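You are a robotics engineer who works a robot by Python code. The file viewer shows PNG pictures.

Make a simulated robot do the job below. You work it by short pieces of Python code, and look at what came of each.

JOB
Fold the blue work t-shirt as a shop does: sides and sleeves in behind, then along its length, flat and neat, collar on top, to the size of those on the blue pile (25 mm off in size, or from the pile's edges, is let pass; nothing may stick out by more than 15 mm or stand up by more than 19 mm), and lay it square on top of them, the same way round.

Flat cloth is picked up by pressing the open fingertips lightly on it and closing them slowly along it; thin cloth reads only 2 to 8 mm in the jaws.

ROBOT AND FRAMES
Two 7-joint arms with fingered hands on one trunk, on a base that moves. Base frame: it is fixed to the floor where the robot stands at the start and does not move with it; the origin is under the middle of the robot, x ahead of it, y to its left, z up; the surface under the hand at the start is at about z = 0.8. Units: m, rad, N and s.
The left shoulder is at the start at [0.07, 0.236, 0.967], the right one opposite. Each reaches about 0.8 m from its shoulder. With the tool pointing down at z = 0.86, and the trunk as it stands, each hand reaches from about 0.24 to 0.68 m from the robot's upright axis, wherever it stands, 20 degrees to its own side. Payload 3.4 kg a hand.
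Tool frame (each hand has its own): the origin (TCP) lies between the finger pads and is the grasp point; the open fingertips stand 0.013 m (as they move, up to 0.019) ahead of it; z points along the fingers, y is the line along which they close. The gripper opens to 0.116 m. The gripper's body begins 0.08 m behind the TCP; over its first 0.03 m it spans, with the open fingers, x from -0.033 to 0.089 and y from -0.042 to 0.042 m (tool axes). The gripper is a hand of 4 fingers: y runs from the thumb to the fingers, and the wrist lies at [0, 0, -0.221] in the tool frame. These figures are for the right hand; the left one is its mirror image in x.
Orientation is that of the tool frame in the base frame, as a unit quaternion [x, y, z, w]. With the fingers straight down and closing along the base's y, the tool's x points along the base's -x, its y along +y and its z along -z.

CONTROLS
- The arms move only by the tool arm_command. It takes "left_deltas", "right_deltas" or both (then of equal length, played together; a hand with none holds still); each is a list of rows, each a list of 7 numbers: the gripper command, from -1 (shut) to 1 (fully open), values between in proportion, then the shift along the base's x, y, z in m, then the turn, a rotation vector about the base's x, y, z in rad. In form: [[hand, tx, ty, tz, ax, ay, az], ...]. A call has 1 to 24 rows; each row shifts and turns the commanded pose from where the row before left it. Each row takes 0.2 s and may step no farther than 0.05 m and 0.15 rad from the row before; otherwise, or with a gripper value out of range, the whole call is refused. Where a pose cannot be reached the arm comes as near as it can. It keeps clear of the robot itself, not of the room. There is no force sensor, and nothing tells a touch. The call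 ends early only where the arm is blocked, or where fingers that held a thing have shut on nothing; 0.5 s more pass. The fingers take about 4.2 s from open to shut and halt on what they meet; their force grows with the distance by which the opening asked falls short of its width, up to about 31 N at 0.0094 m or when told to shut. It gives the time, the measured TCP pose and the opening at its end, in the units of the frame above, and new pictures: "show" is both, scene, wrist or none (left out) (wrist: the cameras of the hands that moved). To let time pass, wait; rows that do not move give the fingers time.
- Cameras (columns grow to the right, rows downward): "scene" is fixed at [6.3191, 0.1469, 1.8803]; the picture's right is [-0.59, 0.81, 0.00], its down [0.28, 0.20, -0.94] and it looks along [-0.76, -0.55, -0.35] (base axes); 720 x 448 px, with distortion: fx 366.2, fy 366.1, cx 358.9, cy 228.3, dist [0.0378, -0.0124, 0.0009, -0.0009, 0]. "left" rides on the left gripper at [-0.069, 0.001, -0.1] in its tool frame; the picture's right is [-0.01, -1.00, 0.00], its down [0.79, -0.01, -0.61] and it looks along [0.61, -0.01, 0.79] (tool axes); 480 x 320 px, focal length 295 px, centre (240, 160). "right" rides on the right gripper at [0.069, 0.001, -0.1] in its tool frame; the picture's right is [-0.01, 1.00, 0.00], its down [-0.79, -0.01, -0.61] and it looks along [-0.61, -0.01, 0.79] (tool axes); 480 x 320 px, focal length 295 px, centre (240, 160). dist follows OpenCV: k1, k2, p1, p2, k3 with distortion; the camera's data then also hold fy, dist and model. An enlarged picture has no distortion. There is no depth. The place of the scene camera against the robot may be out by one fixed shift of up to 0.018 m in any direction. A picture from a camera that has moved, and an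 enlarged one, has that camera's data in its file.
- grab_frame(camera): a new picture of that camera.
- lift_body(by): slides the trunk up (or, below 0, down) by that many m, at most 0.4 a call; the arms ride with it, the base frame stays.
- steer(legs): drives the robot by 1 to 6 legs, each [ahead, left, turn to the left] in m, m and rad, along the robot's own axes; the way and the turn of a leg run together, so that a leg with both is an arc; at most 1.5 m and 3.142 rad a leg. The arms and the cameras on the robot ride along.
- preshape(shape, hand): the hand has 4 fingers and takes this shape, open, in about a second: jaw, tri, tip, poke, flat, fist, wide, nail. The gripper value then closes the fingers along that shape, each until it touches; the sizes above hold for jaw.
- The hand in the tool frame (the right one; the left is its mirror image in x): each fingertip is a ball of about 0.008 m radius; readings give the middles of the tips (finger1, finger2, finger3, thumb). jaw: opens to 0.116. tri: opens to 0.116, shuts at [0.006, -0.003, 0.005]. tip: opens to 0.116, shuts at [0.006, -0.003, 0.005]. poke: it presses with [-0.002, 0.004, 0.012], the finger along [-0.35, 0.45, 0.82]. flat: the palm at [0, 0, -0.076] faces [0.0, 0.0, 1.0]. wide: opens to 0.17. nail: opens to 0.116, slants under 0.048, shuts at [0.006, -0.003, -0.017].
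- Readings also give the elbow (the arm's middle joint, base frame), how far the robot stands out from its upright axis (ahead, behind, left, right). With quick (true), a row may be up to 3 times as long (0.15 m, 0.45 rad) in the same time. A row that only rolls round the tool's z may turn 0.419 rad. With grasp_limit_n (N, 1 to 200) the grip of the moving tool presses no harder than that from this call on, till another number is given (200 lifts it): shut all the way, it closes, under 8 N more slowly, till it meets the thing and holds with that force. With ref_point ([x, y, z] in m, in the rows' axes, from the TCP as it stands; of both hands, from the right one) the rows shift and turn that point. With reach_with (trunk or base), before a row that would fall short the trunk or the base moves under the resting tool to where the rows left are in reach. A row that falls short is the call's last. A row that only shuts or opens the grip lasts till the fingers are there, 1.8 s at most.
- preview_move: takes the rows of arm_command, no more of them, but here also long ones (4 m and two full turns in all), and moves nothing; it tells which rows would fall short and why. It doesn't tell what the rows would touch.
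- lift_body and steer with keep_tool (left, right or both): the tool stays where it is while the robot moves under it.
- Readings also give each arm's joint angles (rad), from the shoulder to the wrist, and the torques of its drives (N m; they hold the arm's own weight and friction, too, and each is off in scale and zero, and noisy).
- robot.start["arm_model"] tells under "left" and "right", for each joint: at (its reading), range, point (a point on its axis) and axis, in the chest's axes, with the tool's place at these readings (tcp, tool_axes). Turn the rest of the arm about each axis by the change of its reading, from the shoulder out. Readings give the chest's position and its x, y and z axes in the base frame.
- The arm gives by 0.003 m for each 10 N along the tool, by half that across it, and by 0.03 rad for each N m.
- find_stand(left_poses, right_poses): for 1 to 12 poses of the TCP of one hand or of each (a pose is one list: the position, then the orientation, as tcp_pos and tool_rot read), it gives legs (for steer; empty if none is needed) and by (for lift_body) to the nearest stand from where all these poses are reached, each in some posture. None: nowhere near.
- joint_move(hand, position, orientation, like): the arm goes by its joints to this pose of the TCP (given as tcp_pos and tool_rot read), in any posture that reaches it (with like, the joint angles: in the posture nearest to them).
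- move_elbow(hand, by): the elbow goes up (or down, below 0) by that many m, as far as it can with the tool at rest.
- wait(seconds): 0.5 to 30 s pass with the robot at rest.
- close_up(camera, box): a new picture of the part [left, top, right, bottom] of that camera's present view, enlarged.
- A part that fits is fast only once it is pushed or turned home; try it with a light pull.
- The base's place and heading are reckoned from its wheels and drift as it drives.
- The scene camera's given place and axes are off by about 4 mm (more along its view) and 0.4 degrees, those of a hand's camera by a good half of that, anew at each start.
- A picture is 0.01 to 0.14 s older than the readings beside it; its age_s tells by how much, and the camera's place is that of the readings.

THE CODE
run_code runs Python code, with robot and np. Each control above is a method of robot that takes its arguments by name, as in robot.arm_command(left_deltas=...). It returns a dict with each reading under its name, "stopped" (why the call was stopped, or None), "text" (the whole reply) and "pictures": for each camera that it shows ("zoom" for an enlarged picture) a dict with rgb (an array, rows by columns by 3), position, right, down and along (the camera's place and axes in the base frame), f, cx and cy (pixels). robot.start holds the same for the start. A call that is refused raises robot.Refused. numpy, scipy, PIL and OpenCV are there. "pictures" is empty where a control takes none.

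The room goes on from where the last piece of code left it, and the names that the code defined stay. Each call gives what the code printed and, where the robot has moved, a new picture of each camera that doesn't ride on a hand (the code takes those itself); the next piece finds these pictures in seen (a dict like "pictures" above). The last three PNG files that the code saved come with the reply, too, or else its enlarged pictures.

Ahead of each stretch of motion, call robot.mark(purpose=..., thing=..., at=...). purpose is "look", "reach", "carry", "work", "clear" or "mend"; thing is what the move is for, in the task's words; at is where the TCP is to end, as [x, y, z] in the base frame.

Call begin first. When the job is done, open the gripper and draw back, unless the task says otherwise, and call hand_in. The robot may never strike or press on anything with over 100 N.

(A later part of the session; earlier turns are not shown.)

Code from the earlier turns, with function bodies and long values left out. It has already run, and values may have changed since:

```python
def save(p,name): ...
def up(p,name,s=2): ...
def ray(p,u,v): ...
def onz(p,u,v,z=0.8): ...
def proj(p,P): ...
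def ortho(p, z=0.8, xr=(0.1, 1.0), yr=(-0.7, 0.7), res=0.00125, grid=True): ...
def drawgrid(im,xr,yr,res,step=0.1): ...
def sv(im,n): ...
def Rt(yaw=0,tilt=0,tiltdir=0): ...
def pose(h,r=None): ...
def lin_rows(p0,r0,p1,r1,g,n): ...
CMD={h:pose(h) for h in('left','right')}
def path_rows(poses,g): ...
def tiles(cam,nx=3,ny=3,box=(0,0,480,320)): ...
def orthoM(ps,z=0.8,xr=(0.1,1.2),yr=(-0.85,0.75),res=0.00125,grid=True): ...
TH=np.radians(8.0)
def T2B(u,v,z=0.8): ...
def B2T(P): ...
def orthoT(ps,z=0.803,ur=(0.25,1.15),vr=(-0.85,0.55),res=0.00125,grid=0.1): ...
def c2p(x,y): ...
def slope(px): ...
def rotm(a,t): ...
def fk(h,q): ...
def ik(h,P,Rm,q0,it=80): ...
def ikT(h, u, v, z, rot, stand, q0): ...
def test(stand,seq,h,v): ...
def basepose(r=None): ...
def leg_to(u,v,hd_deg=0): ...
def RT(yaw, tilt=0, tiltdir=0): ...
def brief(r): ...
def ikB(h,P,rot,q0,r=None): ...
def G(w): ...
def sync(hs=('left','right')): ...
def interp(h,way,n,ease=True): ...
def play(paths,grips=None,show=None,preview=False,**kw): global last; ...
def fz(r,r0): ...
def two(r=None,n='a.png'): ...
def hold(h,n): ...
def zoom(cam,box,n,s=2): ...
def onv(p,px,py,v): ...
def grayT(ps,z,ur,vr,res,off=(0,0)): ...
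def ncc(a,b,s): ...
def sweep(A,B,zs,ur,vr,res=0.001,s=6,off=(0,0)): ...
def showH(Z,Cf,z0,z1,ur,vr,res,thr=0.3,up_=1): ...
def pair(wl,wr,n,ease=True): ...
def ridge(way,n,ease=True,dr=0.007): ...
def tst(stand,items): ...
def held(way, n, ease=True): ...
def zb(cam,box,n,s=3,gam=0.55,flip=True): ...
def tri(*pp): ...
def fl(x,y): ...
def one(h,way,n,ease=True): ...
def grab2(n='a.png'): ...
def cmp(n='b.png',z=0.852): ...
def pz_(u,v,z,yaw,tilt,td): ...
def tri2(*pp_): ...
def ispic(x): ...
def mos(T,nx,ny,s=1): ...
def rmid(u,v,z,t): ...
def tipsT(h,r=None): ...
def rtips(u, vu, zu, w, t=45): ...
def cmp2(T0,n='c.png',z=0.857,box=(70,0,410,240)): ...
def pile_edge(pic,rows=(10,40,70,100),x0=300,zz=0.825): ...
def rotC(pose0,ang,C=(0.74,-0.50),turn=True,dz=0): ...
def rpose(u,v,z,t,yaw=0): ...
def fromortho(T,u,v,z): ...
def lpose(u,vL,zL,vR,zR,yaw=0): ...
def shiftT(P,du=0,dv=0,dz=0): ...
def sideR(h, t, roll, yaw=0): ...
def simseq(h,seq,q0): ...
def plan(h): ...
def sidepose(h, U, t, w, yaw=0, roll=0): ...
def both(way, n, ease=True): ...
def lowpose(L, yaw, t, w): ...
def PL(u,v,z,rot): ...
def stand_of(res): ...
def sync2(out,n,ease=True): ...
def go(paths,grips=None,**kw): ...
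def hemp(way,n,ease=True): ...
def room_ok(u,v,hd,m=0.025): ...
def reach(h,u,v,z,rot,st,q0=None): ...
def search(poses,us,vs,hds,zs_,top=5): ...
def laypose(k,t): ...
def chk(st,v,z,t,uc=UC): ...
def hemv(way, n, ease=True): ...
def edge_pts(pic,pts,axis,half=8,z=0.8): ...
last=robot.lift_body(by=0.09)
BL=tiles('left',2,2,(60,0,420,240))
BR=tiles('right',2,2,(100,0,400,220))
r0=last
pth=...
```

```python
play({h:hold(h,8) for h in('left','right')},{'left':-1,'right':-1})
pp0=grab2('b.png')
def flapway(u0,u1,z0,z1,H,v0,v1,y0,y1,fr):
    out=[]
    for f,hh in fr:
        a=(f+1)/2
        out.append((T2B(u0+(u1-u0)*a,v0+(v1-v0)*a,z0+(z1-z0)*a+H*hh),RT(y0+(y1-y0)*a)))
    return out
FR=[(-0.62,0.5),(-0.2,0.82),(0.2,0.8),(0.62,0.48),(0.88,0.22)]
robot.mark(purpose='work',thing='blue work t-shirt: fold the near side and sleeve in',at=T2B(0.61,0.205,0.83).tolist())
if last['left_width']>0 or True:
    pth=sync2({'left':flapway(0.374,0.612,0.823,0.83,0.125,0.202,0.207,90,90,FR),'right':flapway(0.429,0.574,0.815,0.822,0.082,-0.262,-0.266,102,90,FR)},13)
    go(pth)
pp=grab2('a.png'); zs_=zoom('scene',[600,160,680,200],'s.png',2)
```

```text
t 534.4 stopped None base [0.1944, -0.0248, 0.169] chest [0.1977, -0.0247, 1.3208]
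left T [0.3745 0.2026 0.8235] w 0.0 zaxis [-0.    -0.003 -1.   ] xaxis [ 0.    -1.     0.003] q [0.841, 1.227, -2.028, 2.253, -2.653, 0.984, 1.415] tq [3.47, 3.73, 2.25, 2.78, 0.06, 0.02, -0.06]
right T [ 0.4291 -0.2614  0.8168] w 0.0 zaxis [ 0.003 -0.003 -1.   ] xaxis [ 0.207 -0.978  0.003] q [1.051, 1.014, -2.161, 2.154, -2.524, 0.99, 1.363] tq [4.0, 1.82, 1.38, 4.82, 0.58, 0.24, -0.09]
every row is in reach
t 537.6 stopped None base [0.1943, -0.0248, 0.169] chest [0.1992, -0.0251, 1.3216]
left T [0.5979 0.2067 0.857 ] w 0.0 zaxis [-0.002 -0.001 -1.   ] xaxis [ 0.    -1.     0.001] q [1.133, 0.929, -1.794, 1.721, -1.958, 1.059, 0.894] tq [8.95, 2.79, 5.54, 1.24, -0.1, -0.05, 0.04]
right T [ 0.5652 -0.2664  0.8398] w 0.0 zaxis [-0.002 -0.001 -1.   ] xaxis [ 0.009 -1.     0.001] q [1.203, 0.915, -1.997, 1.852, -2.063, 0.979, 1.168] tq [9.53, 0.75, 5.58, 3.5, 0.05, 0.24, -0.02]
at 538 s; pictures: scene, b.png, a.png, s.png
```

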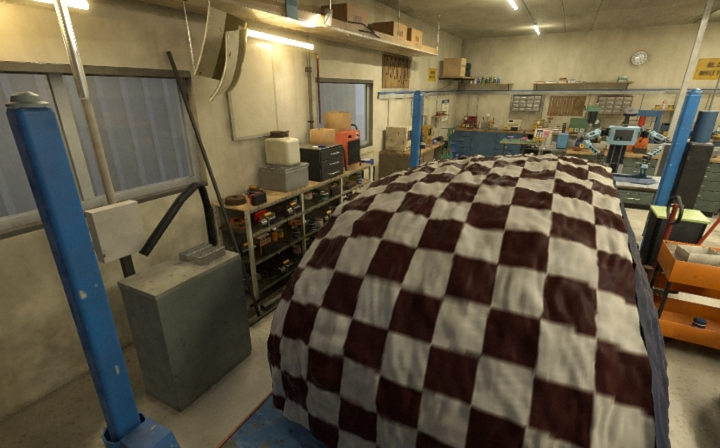

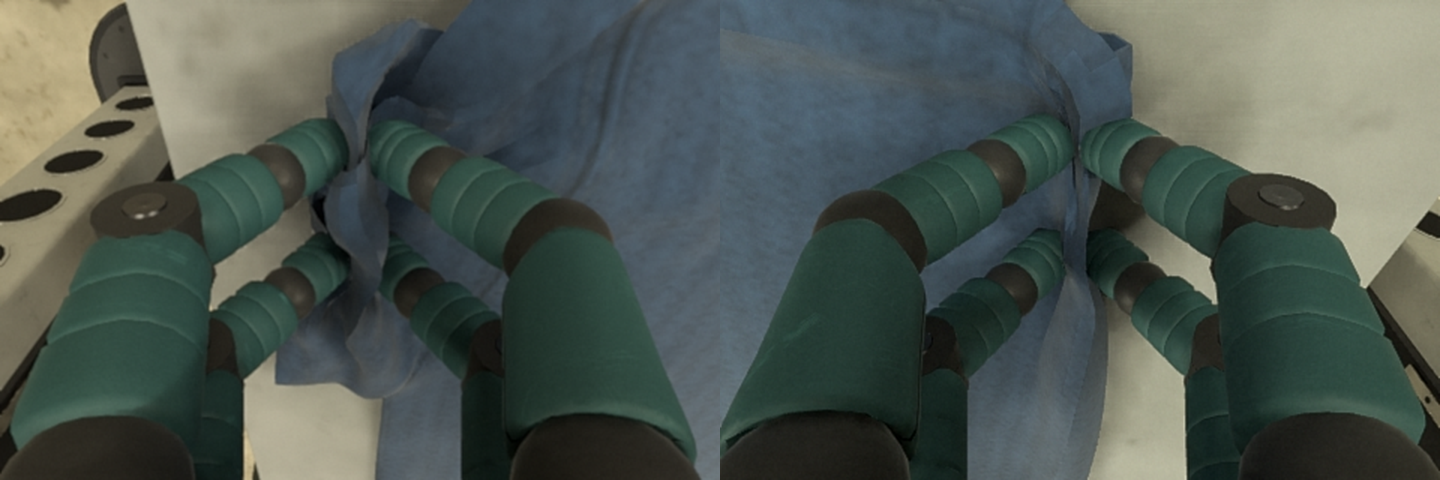

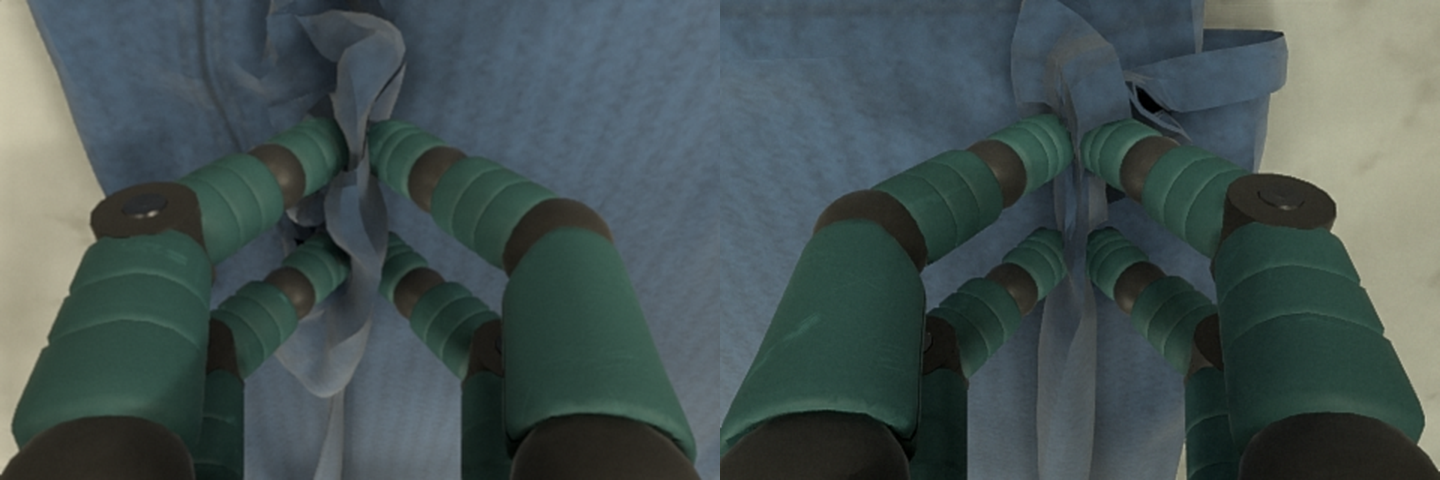

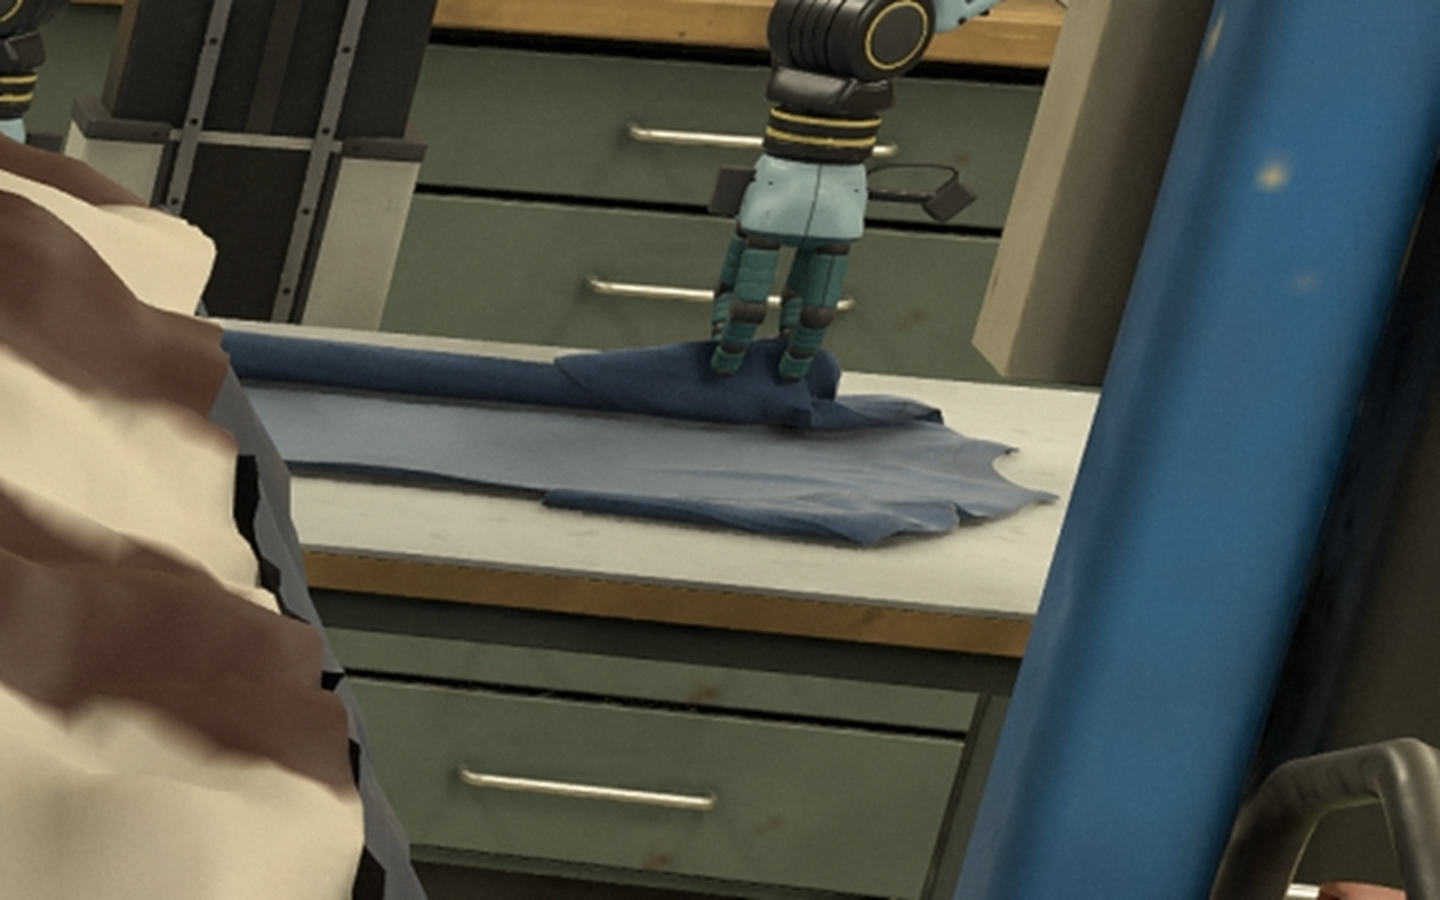

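```python
BL=tiles('left',3,3);BR=tiles('right',3,3)
sv(orthoT(BL,0.808,(0.42,0.72),(-0.15,0.32),0.0005,0.025),'o.png');sv(orthoT(BR,0.808,(0.42,0.72),(-0.36,0.11),0.0005,0.025),'o2.png')
z2=zoom('right',[170,0,400,160],'z.png',2)
```

```text
at 538 s; pictures: o.png, o2.png, z.png
```

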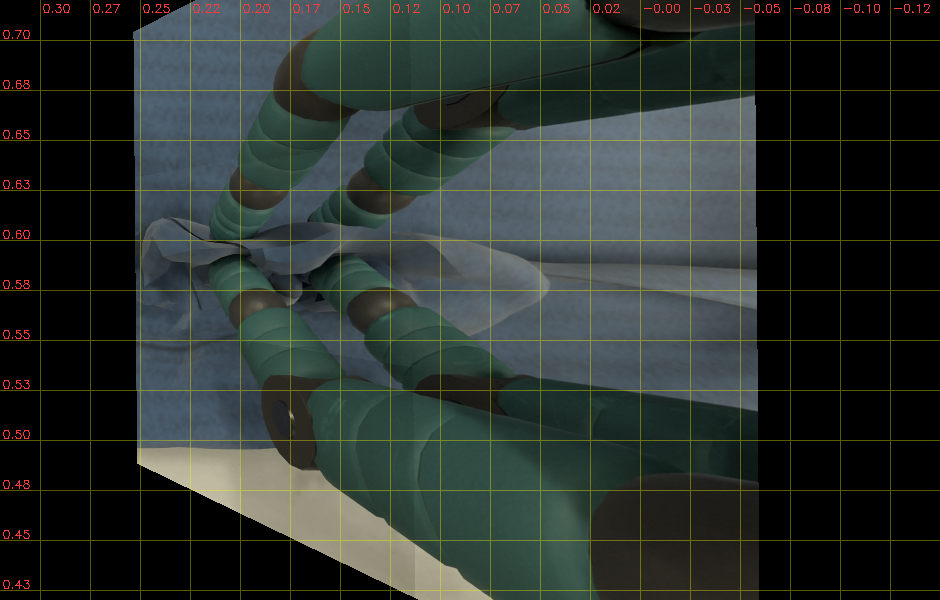

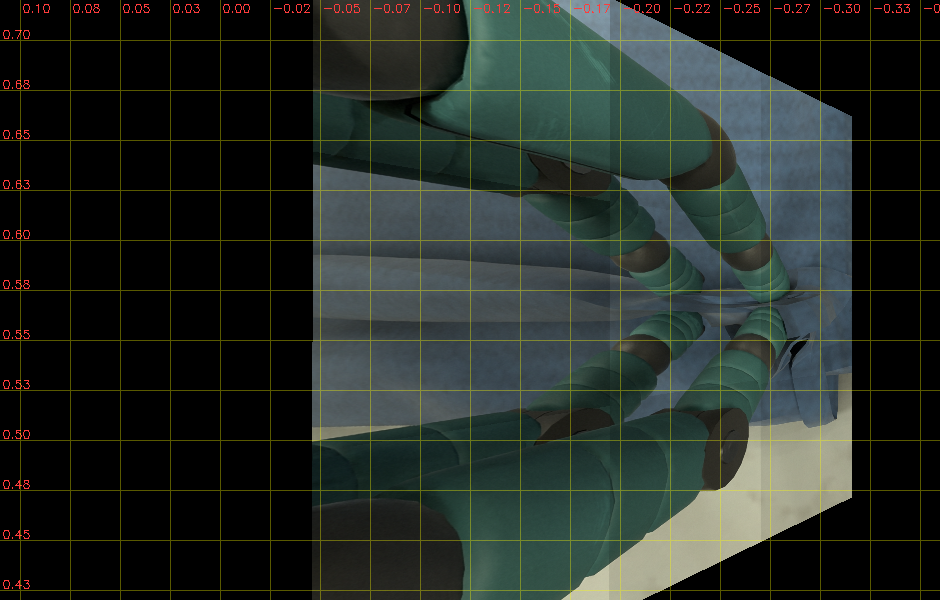

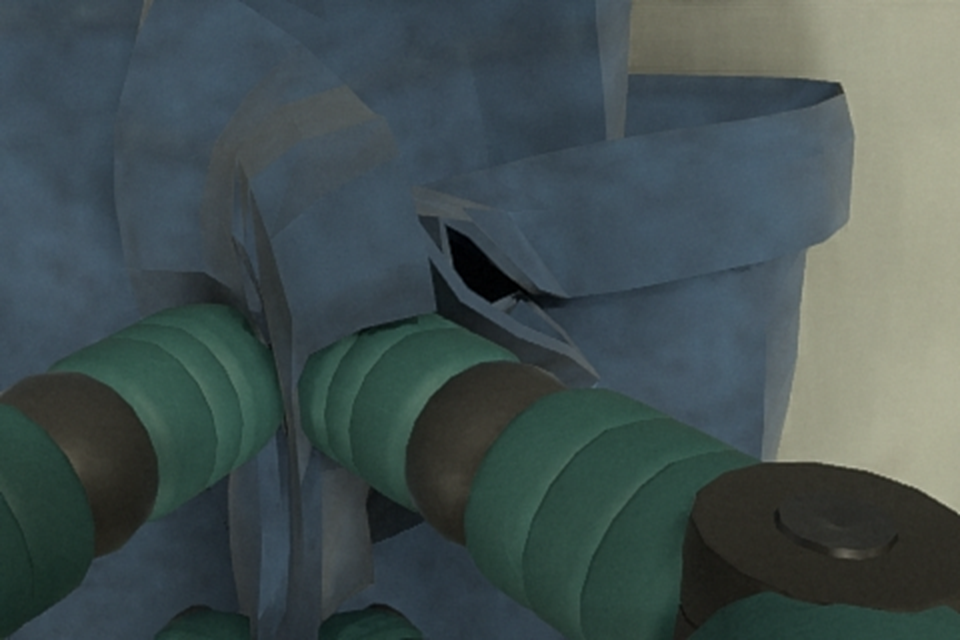

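```python
def chain(segs):
    """segs: list of (dict of way lists, n, ease); returns joined paths"""
    C0=dict(CMD); out=None
    for w,n,e in segs:
        p=sync2(w,n,e)
        out=p if out is None else {h:out[h]+p[h][1:] for h in p}
        for h in p: CMD[h]=p[h][-1]
    CMD.update(C0); return out
W=lambda u,v,z,y=90,t=0,d=0:(T2B(u,v,z),RT(y,t,d))
pth=chain([({'left':[W(0.628,0.208,0.836)],'right':[W(0.573,-0.267,0.824)]},4,True),
           ({'left':[W(0.640,0.208,0.838)],'right':[W(0.586,-0.267,0.826)]},5,False),
           ({'left':[W(0.652,0.21,0.87),W(0.62,0.26,0.99)],'right':[W(0.603,-0.267,0.85),W(0.58,-0.29,0.99)]},8,True)])
gs=[-1]*4+[G(0.025)]*7+[G(0.05)]*6
go(pth,{'left':gs,'right':gs})
pp=grab2('a.png')
BL=tiles('left',3,3);BR=tiles('right',3,3)
sv(orthoT(BL,0.81,(0.42,0.80),(-0.2,0.34),0.0005,0.025),'o.png');sv(orthoT(BR,0.81,(0.42,0.80),(-0.36,0.18),0.0005,0.025),'o2.png')
```

```text
every row is in reach
t 541.7 stopped None base [0.1943, -0.0248, 0.169] chest [0.1987, -0.0251, 1.3217]
left T [0.6206 0.2602 0.9902] w 0.0497 zaxis [-0.    -0.003 -1.   ] xaxis [ 0.    -1.     0.003] q [1.335, 1.162, -1.634, 1.876, -1.747, 1.332, 0.705] tq [9.25, 0.99, 6.55, -0.04, 0.1, 0.07, -0.07]
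right T [ 0.5802 -0.29    0.9902] w 0.0497 zaxis [-0.002 -0.001 -1.   ] xaxis [ 0.    -1.     0.001] q [1.491, 1.176, -1.855, 2.14, -1.799, 1.29, 1.033] tq [9.72, -0.51, 6.64, 2.82, 0.1, 0.19, -0.16]
at 542 s; pictures: scene, a.png, o.png, o2.png
```

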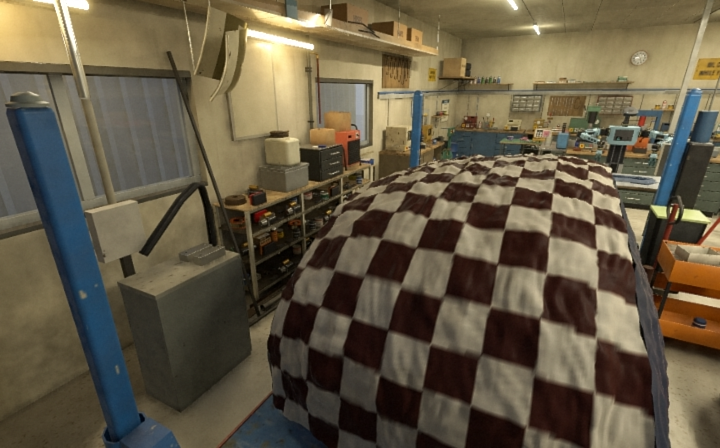

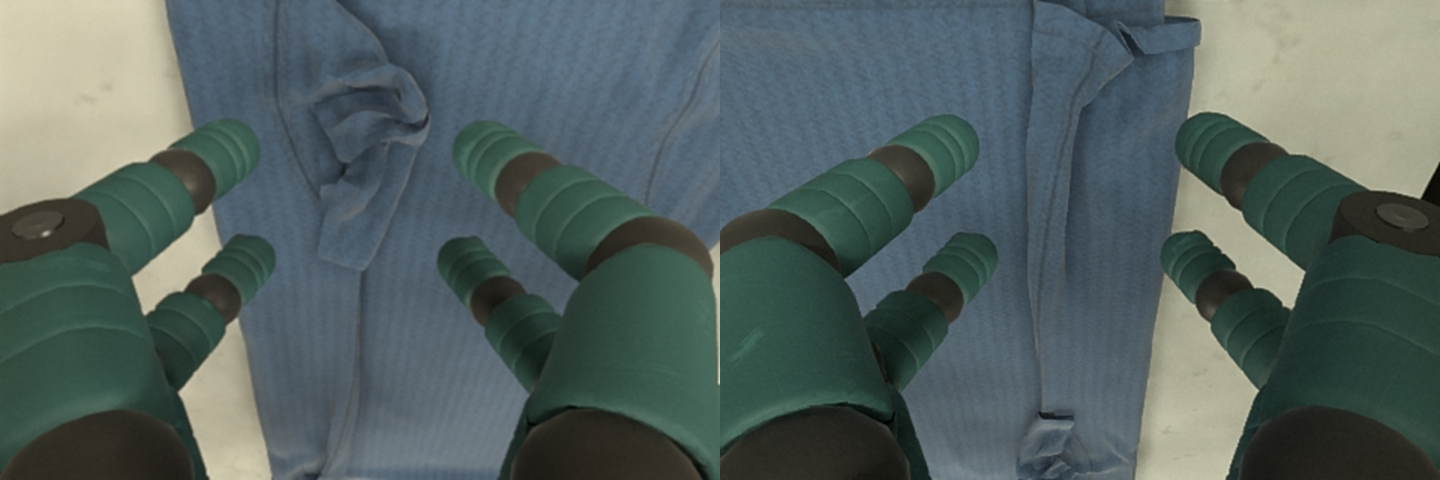

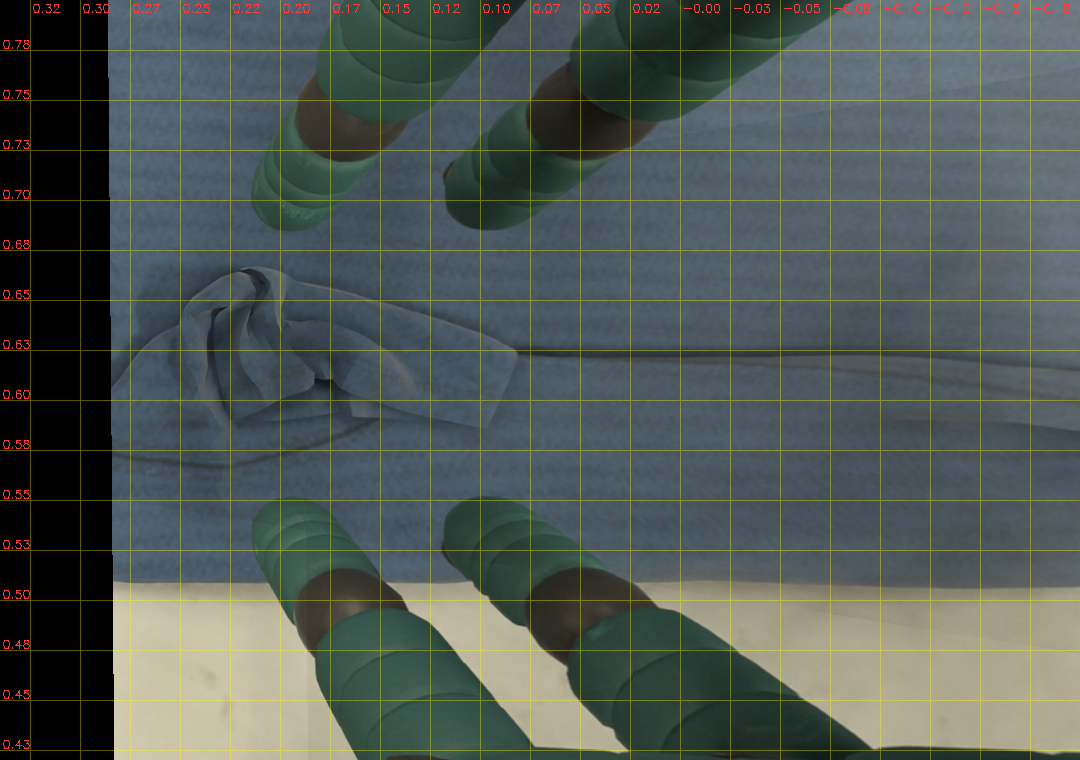

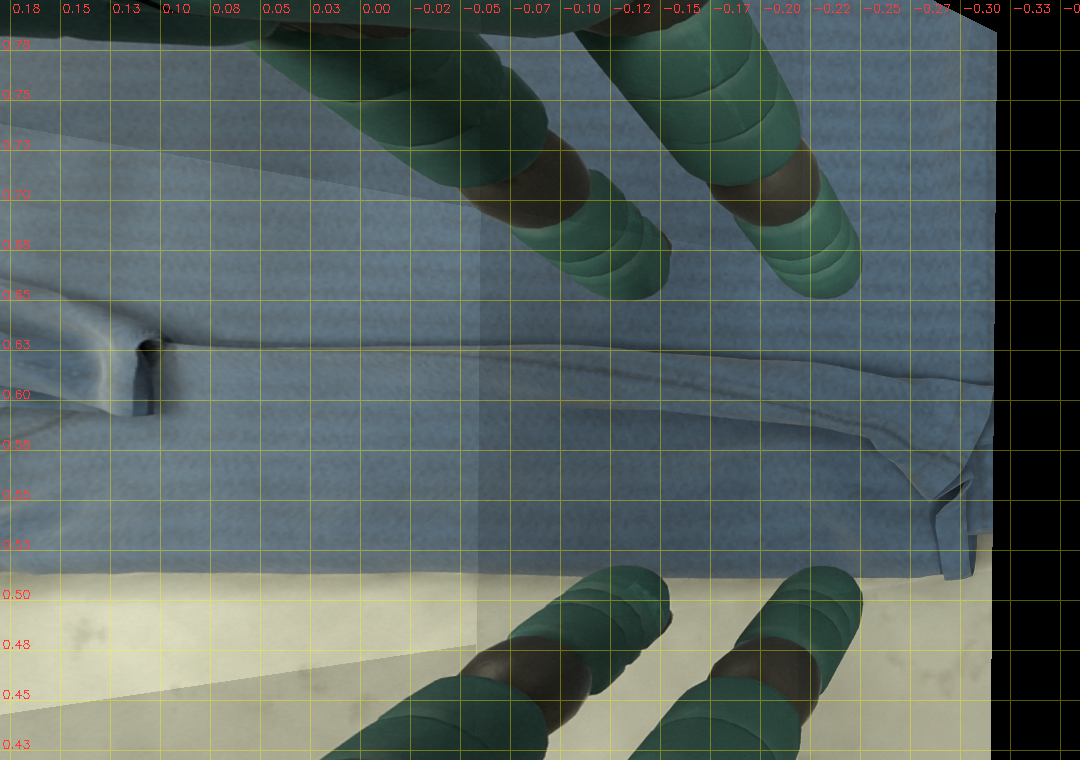

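```python
z1=zoom('left',[170,0,320,190],'z.png',2)
z1b=zoom('left',[195,30,295,130],'z1.png',2)
z2=zoom('right',[190,0,340,100],'z2.png',2)
```

```text
at 542 s; pictures: z.png, z1.png, z2.png
```

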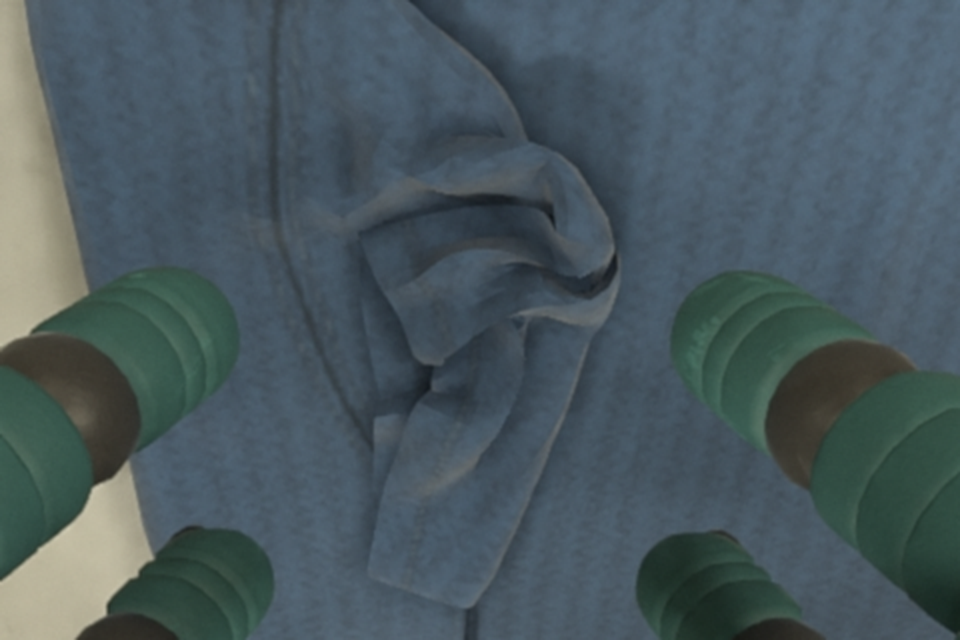

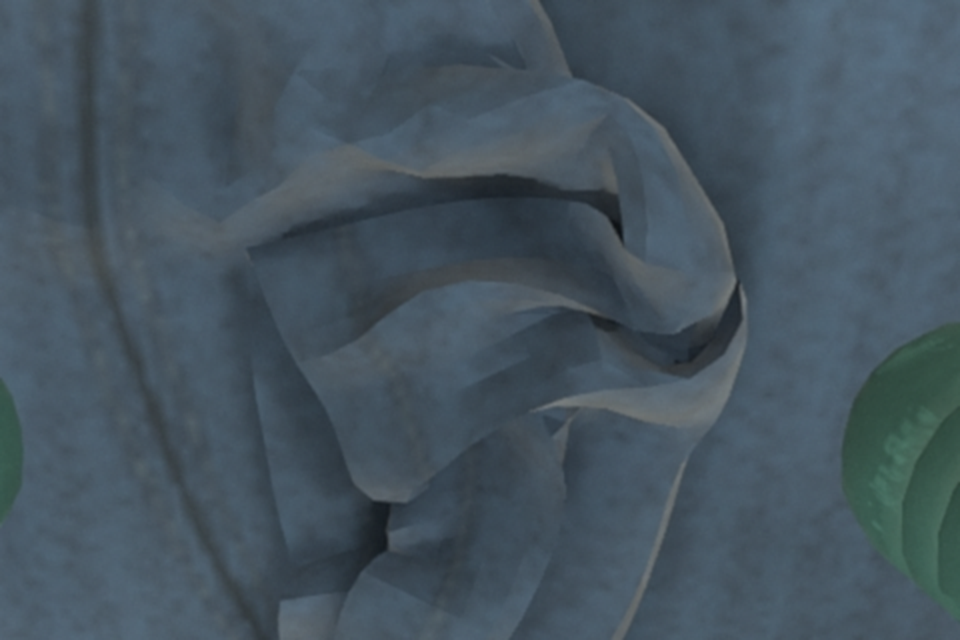

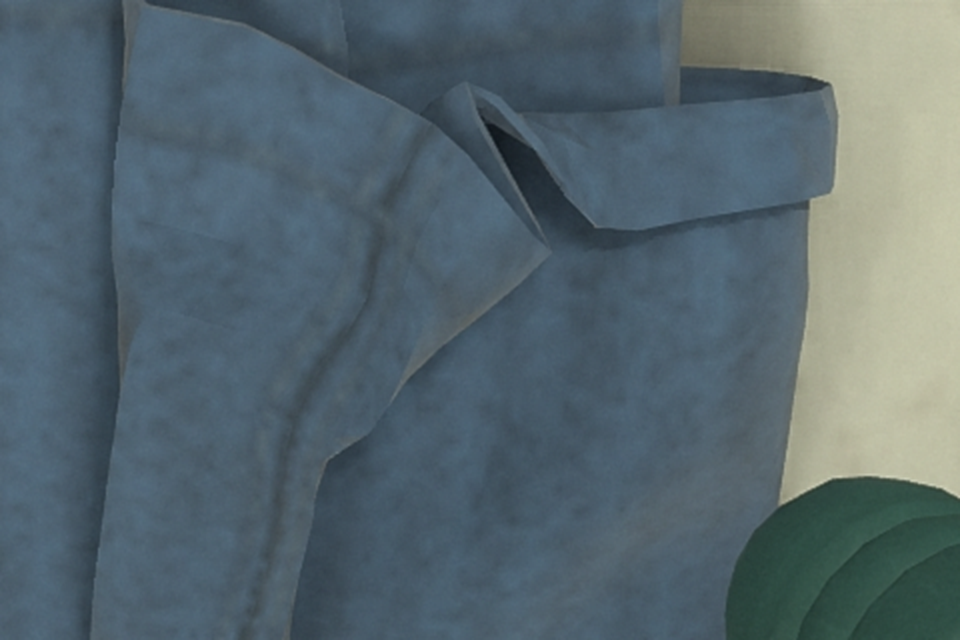

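```python
A5=BL
robot.mark(purpose='reach',thing='blue work t-shirt: end of the near sleeve',at=T2B(0.60,0.205,0.822).tolist())
last=robot.steer(legs=[leg_to(0.325,-0.05,0)]); sync(); brief(last); print(B2T(np.r_[basepose()[:2],0]),np.degrees(basepose()[2]-TH))
pp=grab2('a.png')
A6=tiles('left',3,3);A6r=tiles('right',3,3)
sv(orthoT(A6,0.81,(0.5,1.0),(-0.1,0.34),0.0005,0.025),'o.png')
ur=(0.56,0.69);vr=(0.07,0.28)
zs=np.arange(0.80,0.86,0.001)
Z,C=sweep(A5,A6,zs,ur,vr,0.0005,5)
sv(showH(Z,C,0.80,0.85,ur,vr,0.0005,0.25,2),'h.png')
```

```text
t 543.7 stopped None base [0.3341, -0.0006, 0.148] chest [0.336, -0.0024, 1.3217]
left T [0.7662 0.2536 0.9893] w 0.0497 zaxis [-0.002 -0.001 -1.   ] xaxis [-0.024 -1.     0.001] q [1.335, 1.162, -1.634, 1.874, -1.747, 1.332, 0.703] tq [9.2, 1.74, 6.37, 0.57, 0.01, 0.04, 0.02]
right T [ 0.7132 -0.2954  0.9894] w 0.0497 zaxis [-0.003 -0.003 -1.   ] xaxis [-0.024 -1.     0.003] q [1.491, 1.175, -1.855, 2.138, -1.798, 1.29, 1.031] tq [9.82, 0.22, 6.19, 3.45, -0.08, 0.2, -0.07]
[ 0.33076506 -0.04709189  0.        ] 0.4797753679361832
at 544 s; pictures: scene, a.png, o.png, h.png
```

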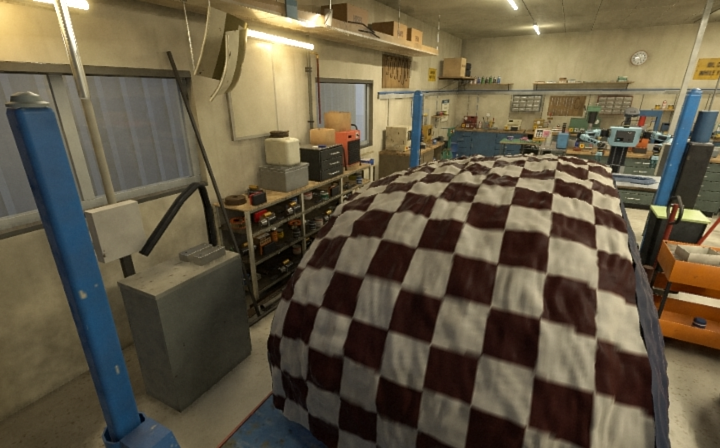

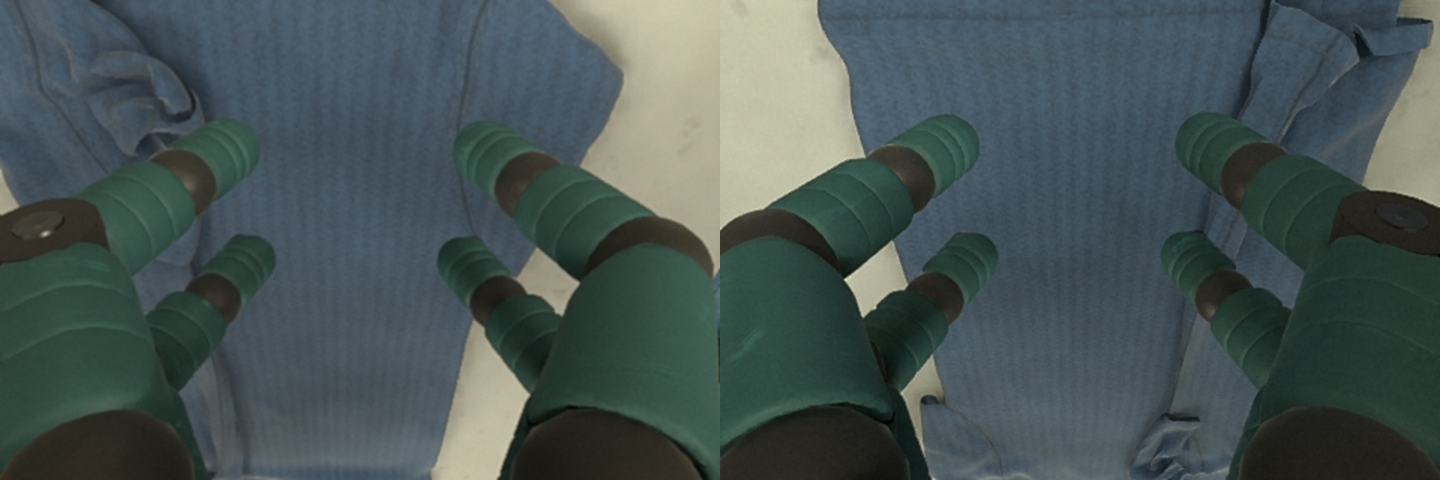

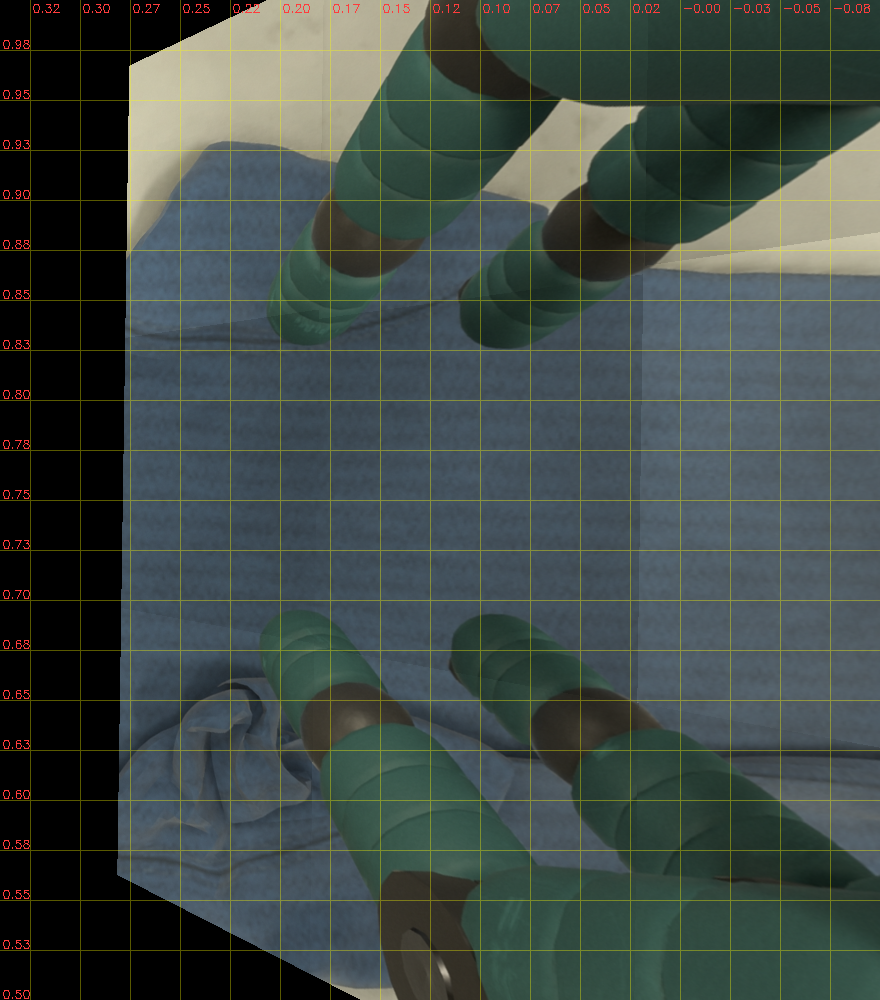

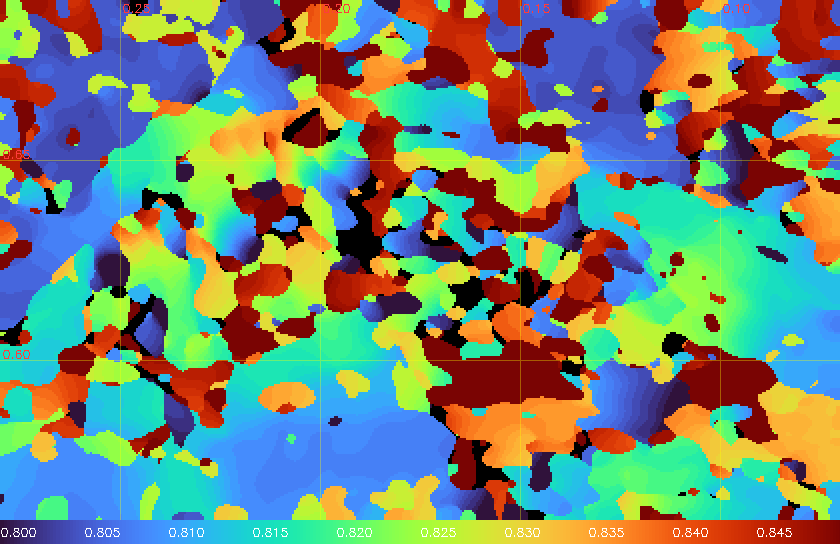

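```python
last=robot.lift_body(by=-0.09); sync()
pth=sync2({'left':[W(0.66,0.215,0.895),W(0.603,0.202,0.862)],'right':[W(0.78,-0.285,0.90),W(0.83,-0.275,0.90)]},7)
go(pth,{'left':G(0.028),'right':G(0.04)})
pp=grab2('a.png'); B7=tiles('left',2,2,(100,0,400,220))
sv(orthoT(B7,0.823,(0.55,0.69),(0.10,0.27),0.0002,0.02),'o.png'); print(tipsT('left'))
```

```text
every row is in reach
t 547.4 stopped None base [0.3341, -0.0006, 0.148] chest [0.3341, -0.0024, 1.2316]
left T [0.6035 0.2021 0.8616] w 0.0281 zaxis [ 0.001 -0.002 -1.   ] xaxis [-0.002 -1.     0.002] q [1.108, 1.381, -1.737, 2.442, -2.124, 1.253, 1.148] tq [4.46, 3.3, 3.96, 2.04, 0.04, -0.08, -0.05]
right T [ 0.8305 -0.2745  0.8994] w 0.0392 zaxis [-0.004  0.002 -1.   ] xaxis [-0.002 -1.    -0.002] q [1.48, 0.827, -1.784, 1.606, -1.642, 1.292, 0.806] tq [13.97, -0.56, 6.77, 2.5, -0.11, -0.02, -0.06]
[[0.5825 0.2211 0.858 ]
 [0.5815 0.183  0.858 ]
 [0.6252 0.1831 0.8573]
 [0.6256 0.2206 0.8576]]
at 547 s; pictures: scene, a.png, o.png
```

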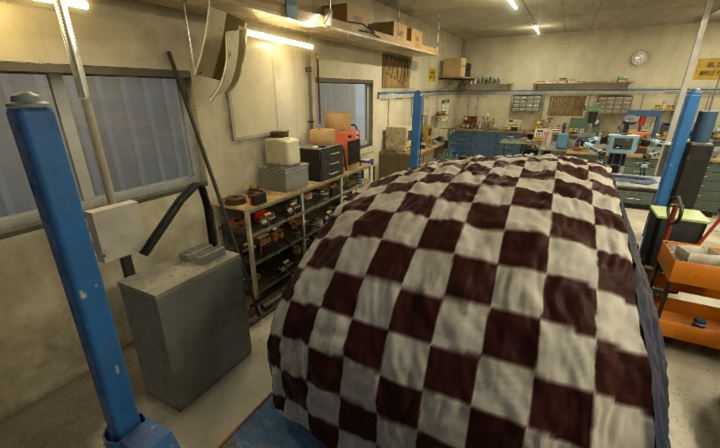

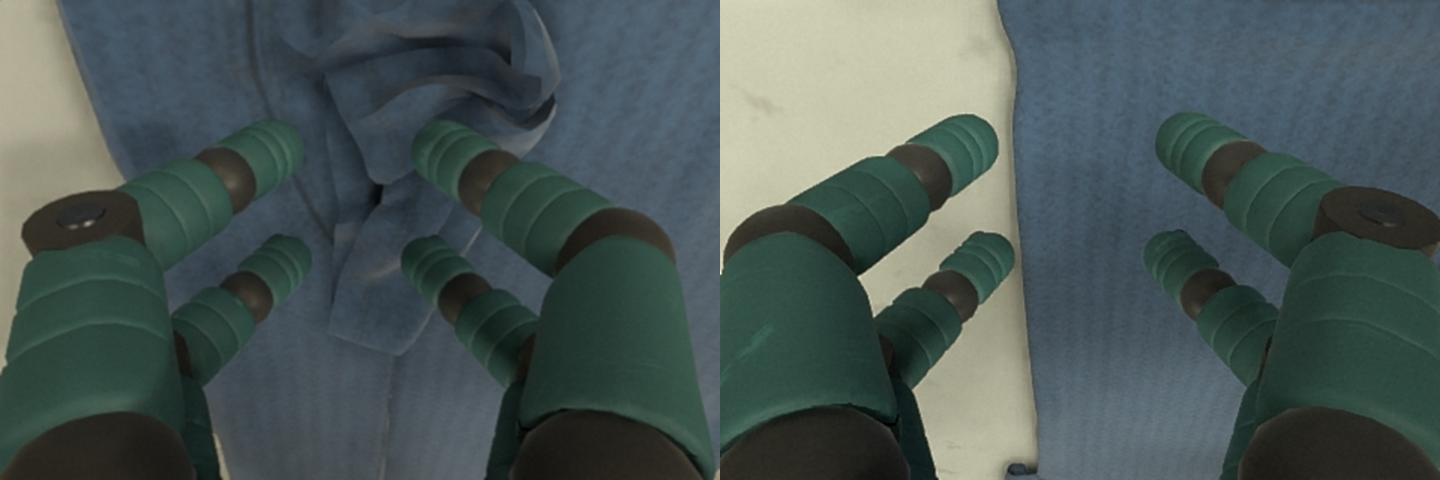

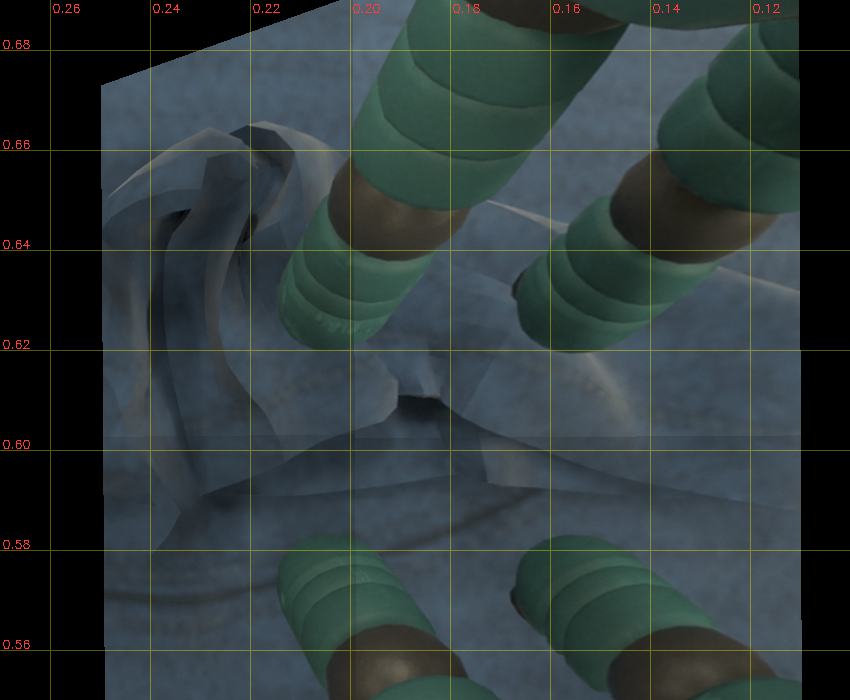

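```python
r0=last
go(sync2({'left':[W(0.604,0.200,0.8215)]},4)); print(fz(last,r0)); print(tipsT('left'))
p1=robot.grab_frame(camera='left')['pictures']['left']; up(p1,'l0.png',2)
play({'left':hold('left',6)},{'left':-1})
p1=robot.grab_frame(camera='left')['pictures']['left']; up(p1,'l.png',2)
```

```text
every row is in reach
t 548.6 stopped None base [0.3341, -0.0006, 0.148] chest [0.3341, -0.0026, 1.2314]
left T [0.6043 0.2    0.8213] w 0.0284 zaxis [-0.    -0.003 -1.   ] xaxis [-0.002 -1.     0.003] q [1.105, 1.299, -1.855, 2.339, -2.215, 1.161, 1.187] tq [4.36, 2.35, 3.78, 1.84, -0.04, -0.03, -0.02]
right T [ 0.8303 -0.2746  0.8994] w 0.0392 zaxis [ 0.     0.003 -1.   ] xaxis [-0.002 -1.    -0.003] q [1.482, 0.829, -1.785, 1.609, -1.644, 1.292, 0.81] tq [13.37, -0.27, 7.04, 2.07, 0.02, 0.07, -0.12]
{'left': 0.9, 'right': 0.6}
[[0.5834 0.2191 0.8178]
 [0.5823 0.181  0.8178]
 [0.626  0.1811 0.8169]
 [0.6265 0.2186 0.8172]]
t 551.9 stopped None base [0.3341, -0.0006, 0.148] chest [0.3341, -0.0029, 1.2314]
left T [0.6044 0.1998 0.8218] w 0.0 zaxis [-0.    -0.003 -1.   ] xaxis [-0.002 -1.     0.003] q [1.105, 1.299, -1.855, 2.34, -2.215, 1.162, 1.187] tq [4.58, 2.76, 3.32, 1.72, 0.24, 0.12, -0.04]
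right T [ 0.8303 -0.2748  0.8992] w 0.0392 zaxis [-0.001  0.002 -1.   ] xaxis [-0.002 -1.    -0.002] q [1.48, 0.829, -1.785, 1.609, -1.644, 1.292, 0.81] tq [13.44, -0.4, 6.99, 2.26, 0.01, 0.1, -0.12]
at 552 s; pictures: scene, l0.png, l.png
```

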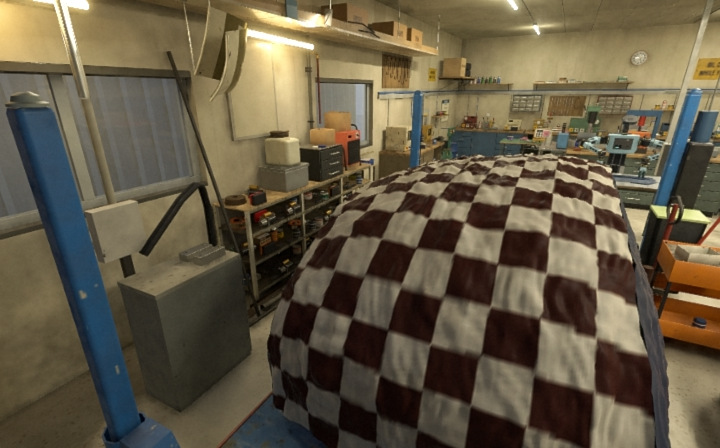

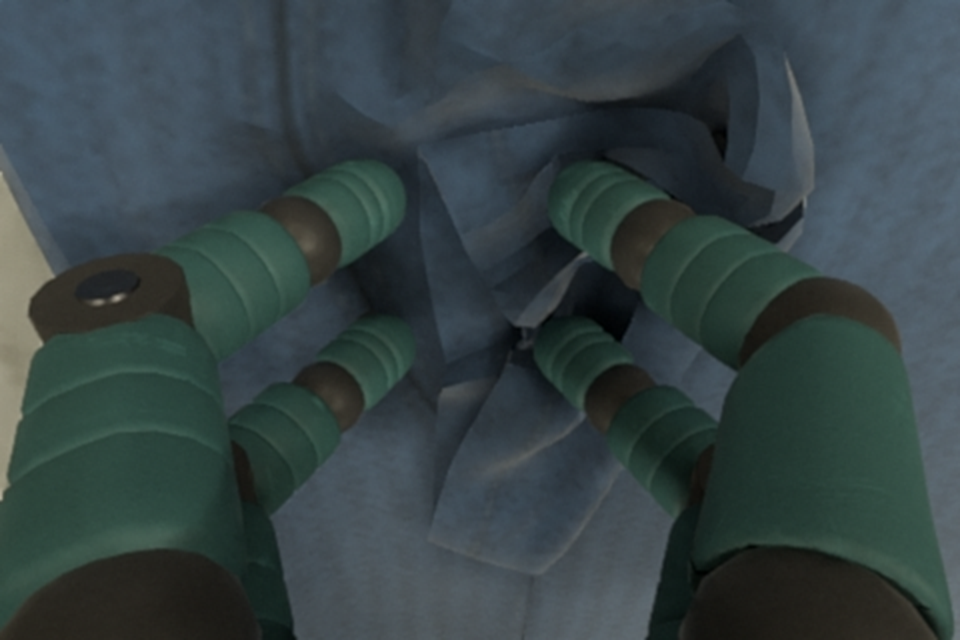

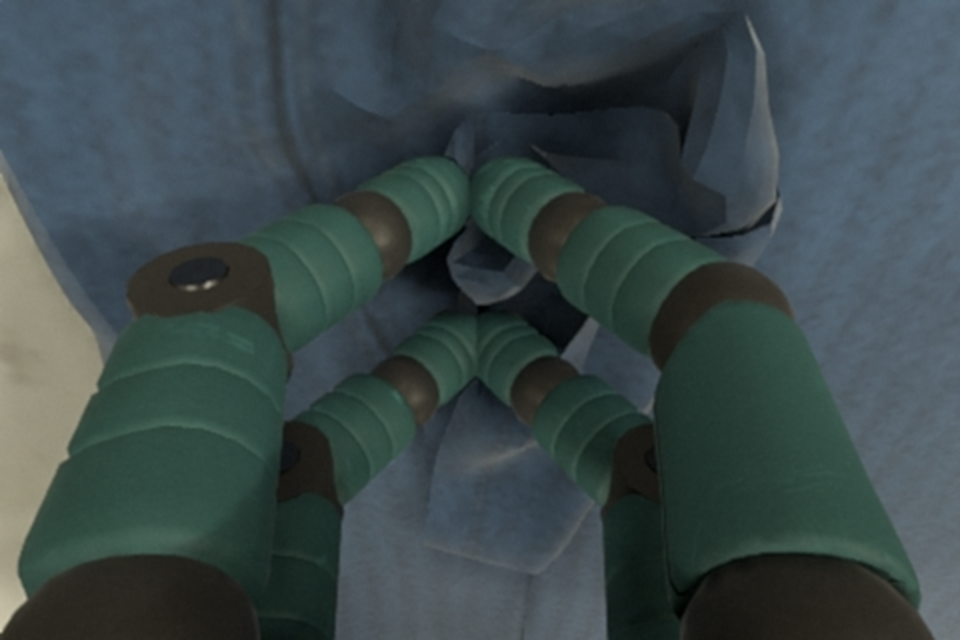

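```python
robot.mark(purpose='work',thing='blue work t-shirt: lay the near sleeve flat across the back',at=T2B(0.737,0.178,0.825).tolist())
go(sync2({'left':[W(0.635,0.196,0.87,90,8,180),W(0.68,0.187,0.882,90,20,180),W(0.722,0.18,0.85,90,32,180)]},9))
pp=grab2('a.png'); zs_=zoom('scene',[610,165,675,195],'s.png',2)
```

```text
every row is in reach
t 554.2 stopped None base [0.3341, -0.0006, 0.148] chest [0.3352, -0.0029, 1.2314]
left T [0.7225 0.1795 0.8498] w 0.0 zaxis [-0.531  0.002 -0.847] xaxis [-0.    -1.    -0.002] q [1.222, 0.703, -1.665, 1.382, -1.428, 1.646, 0.67] tq [11.8, 1.46, 5.57, 0.49, 0.31, 0.21, 0.0]
right T [ 0.8304 -0.2749  0.8992] w 0.0392 zaxis [ 0.     0.003 -1.   ] xaxis [-0.002 -1.    -0.003] q [1.482, 0.833, -1.785, 1.614, -1.646, 1.292, 0.812] tq [13.17, 0.11, 7.07, 2.25, 0.07, 0.08, -0.12]
at 555 s; pictures: scene, a.png, s.png
```

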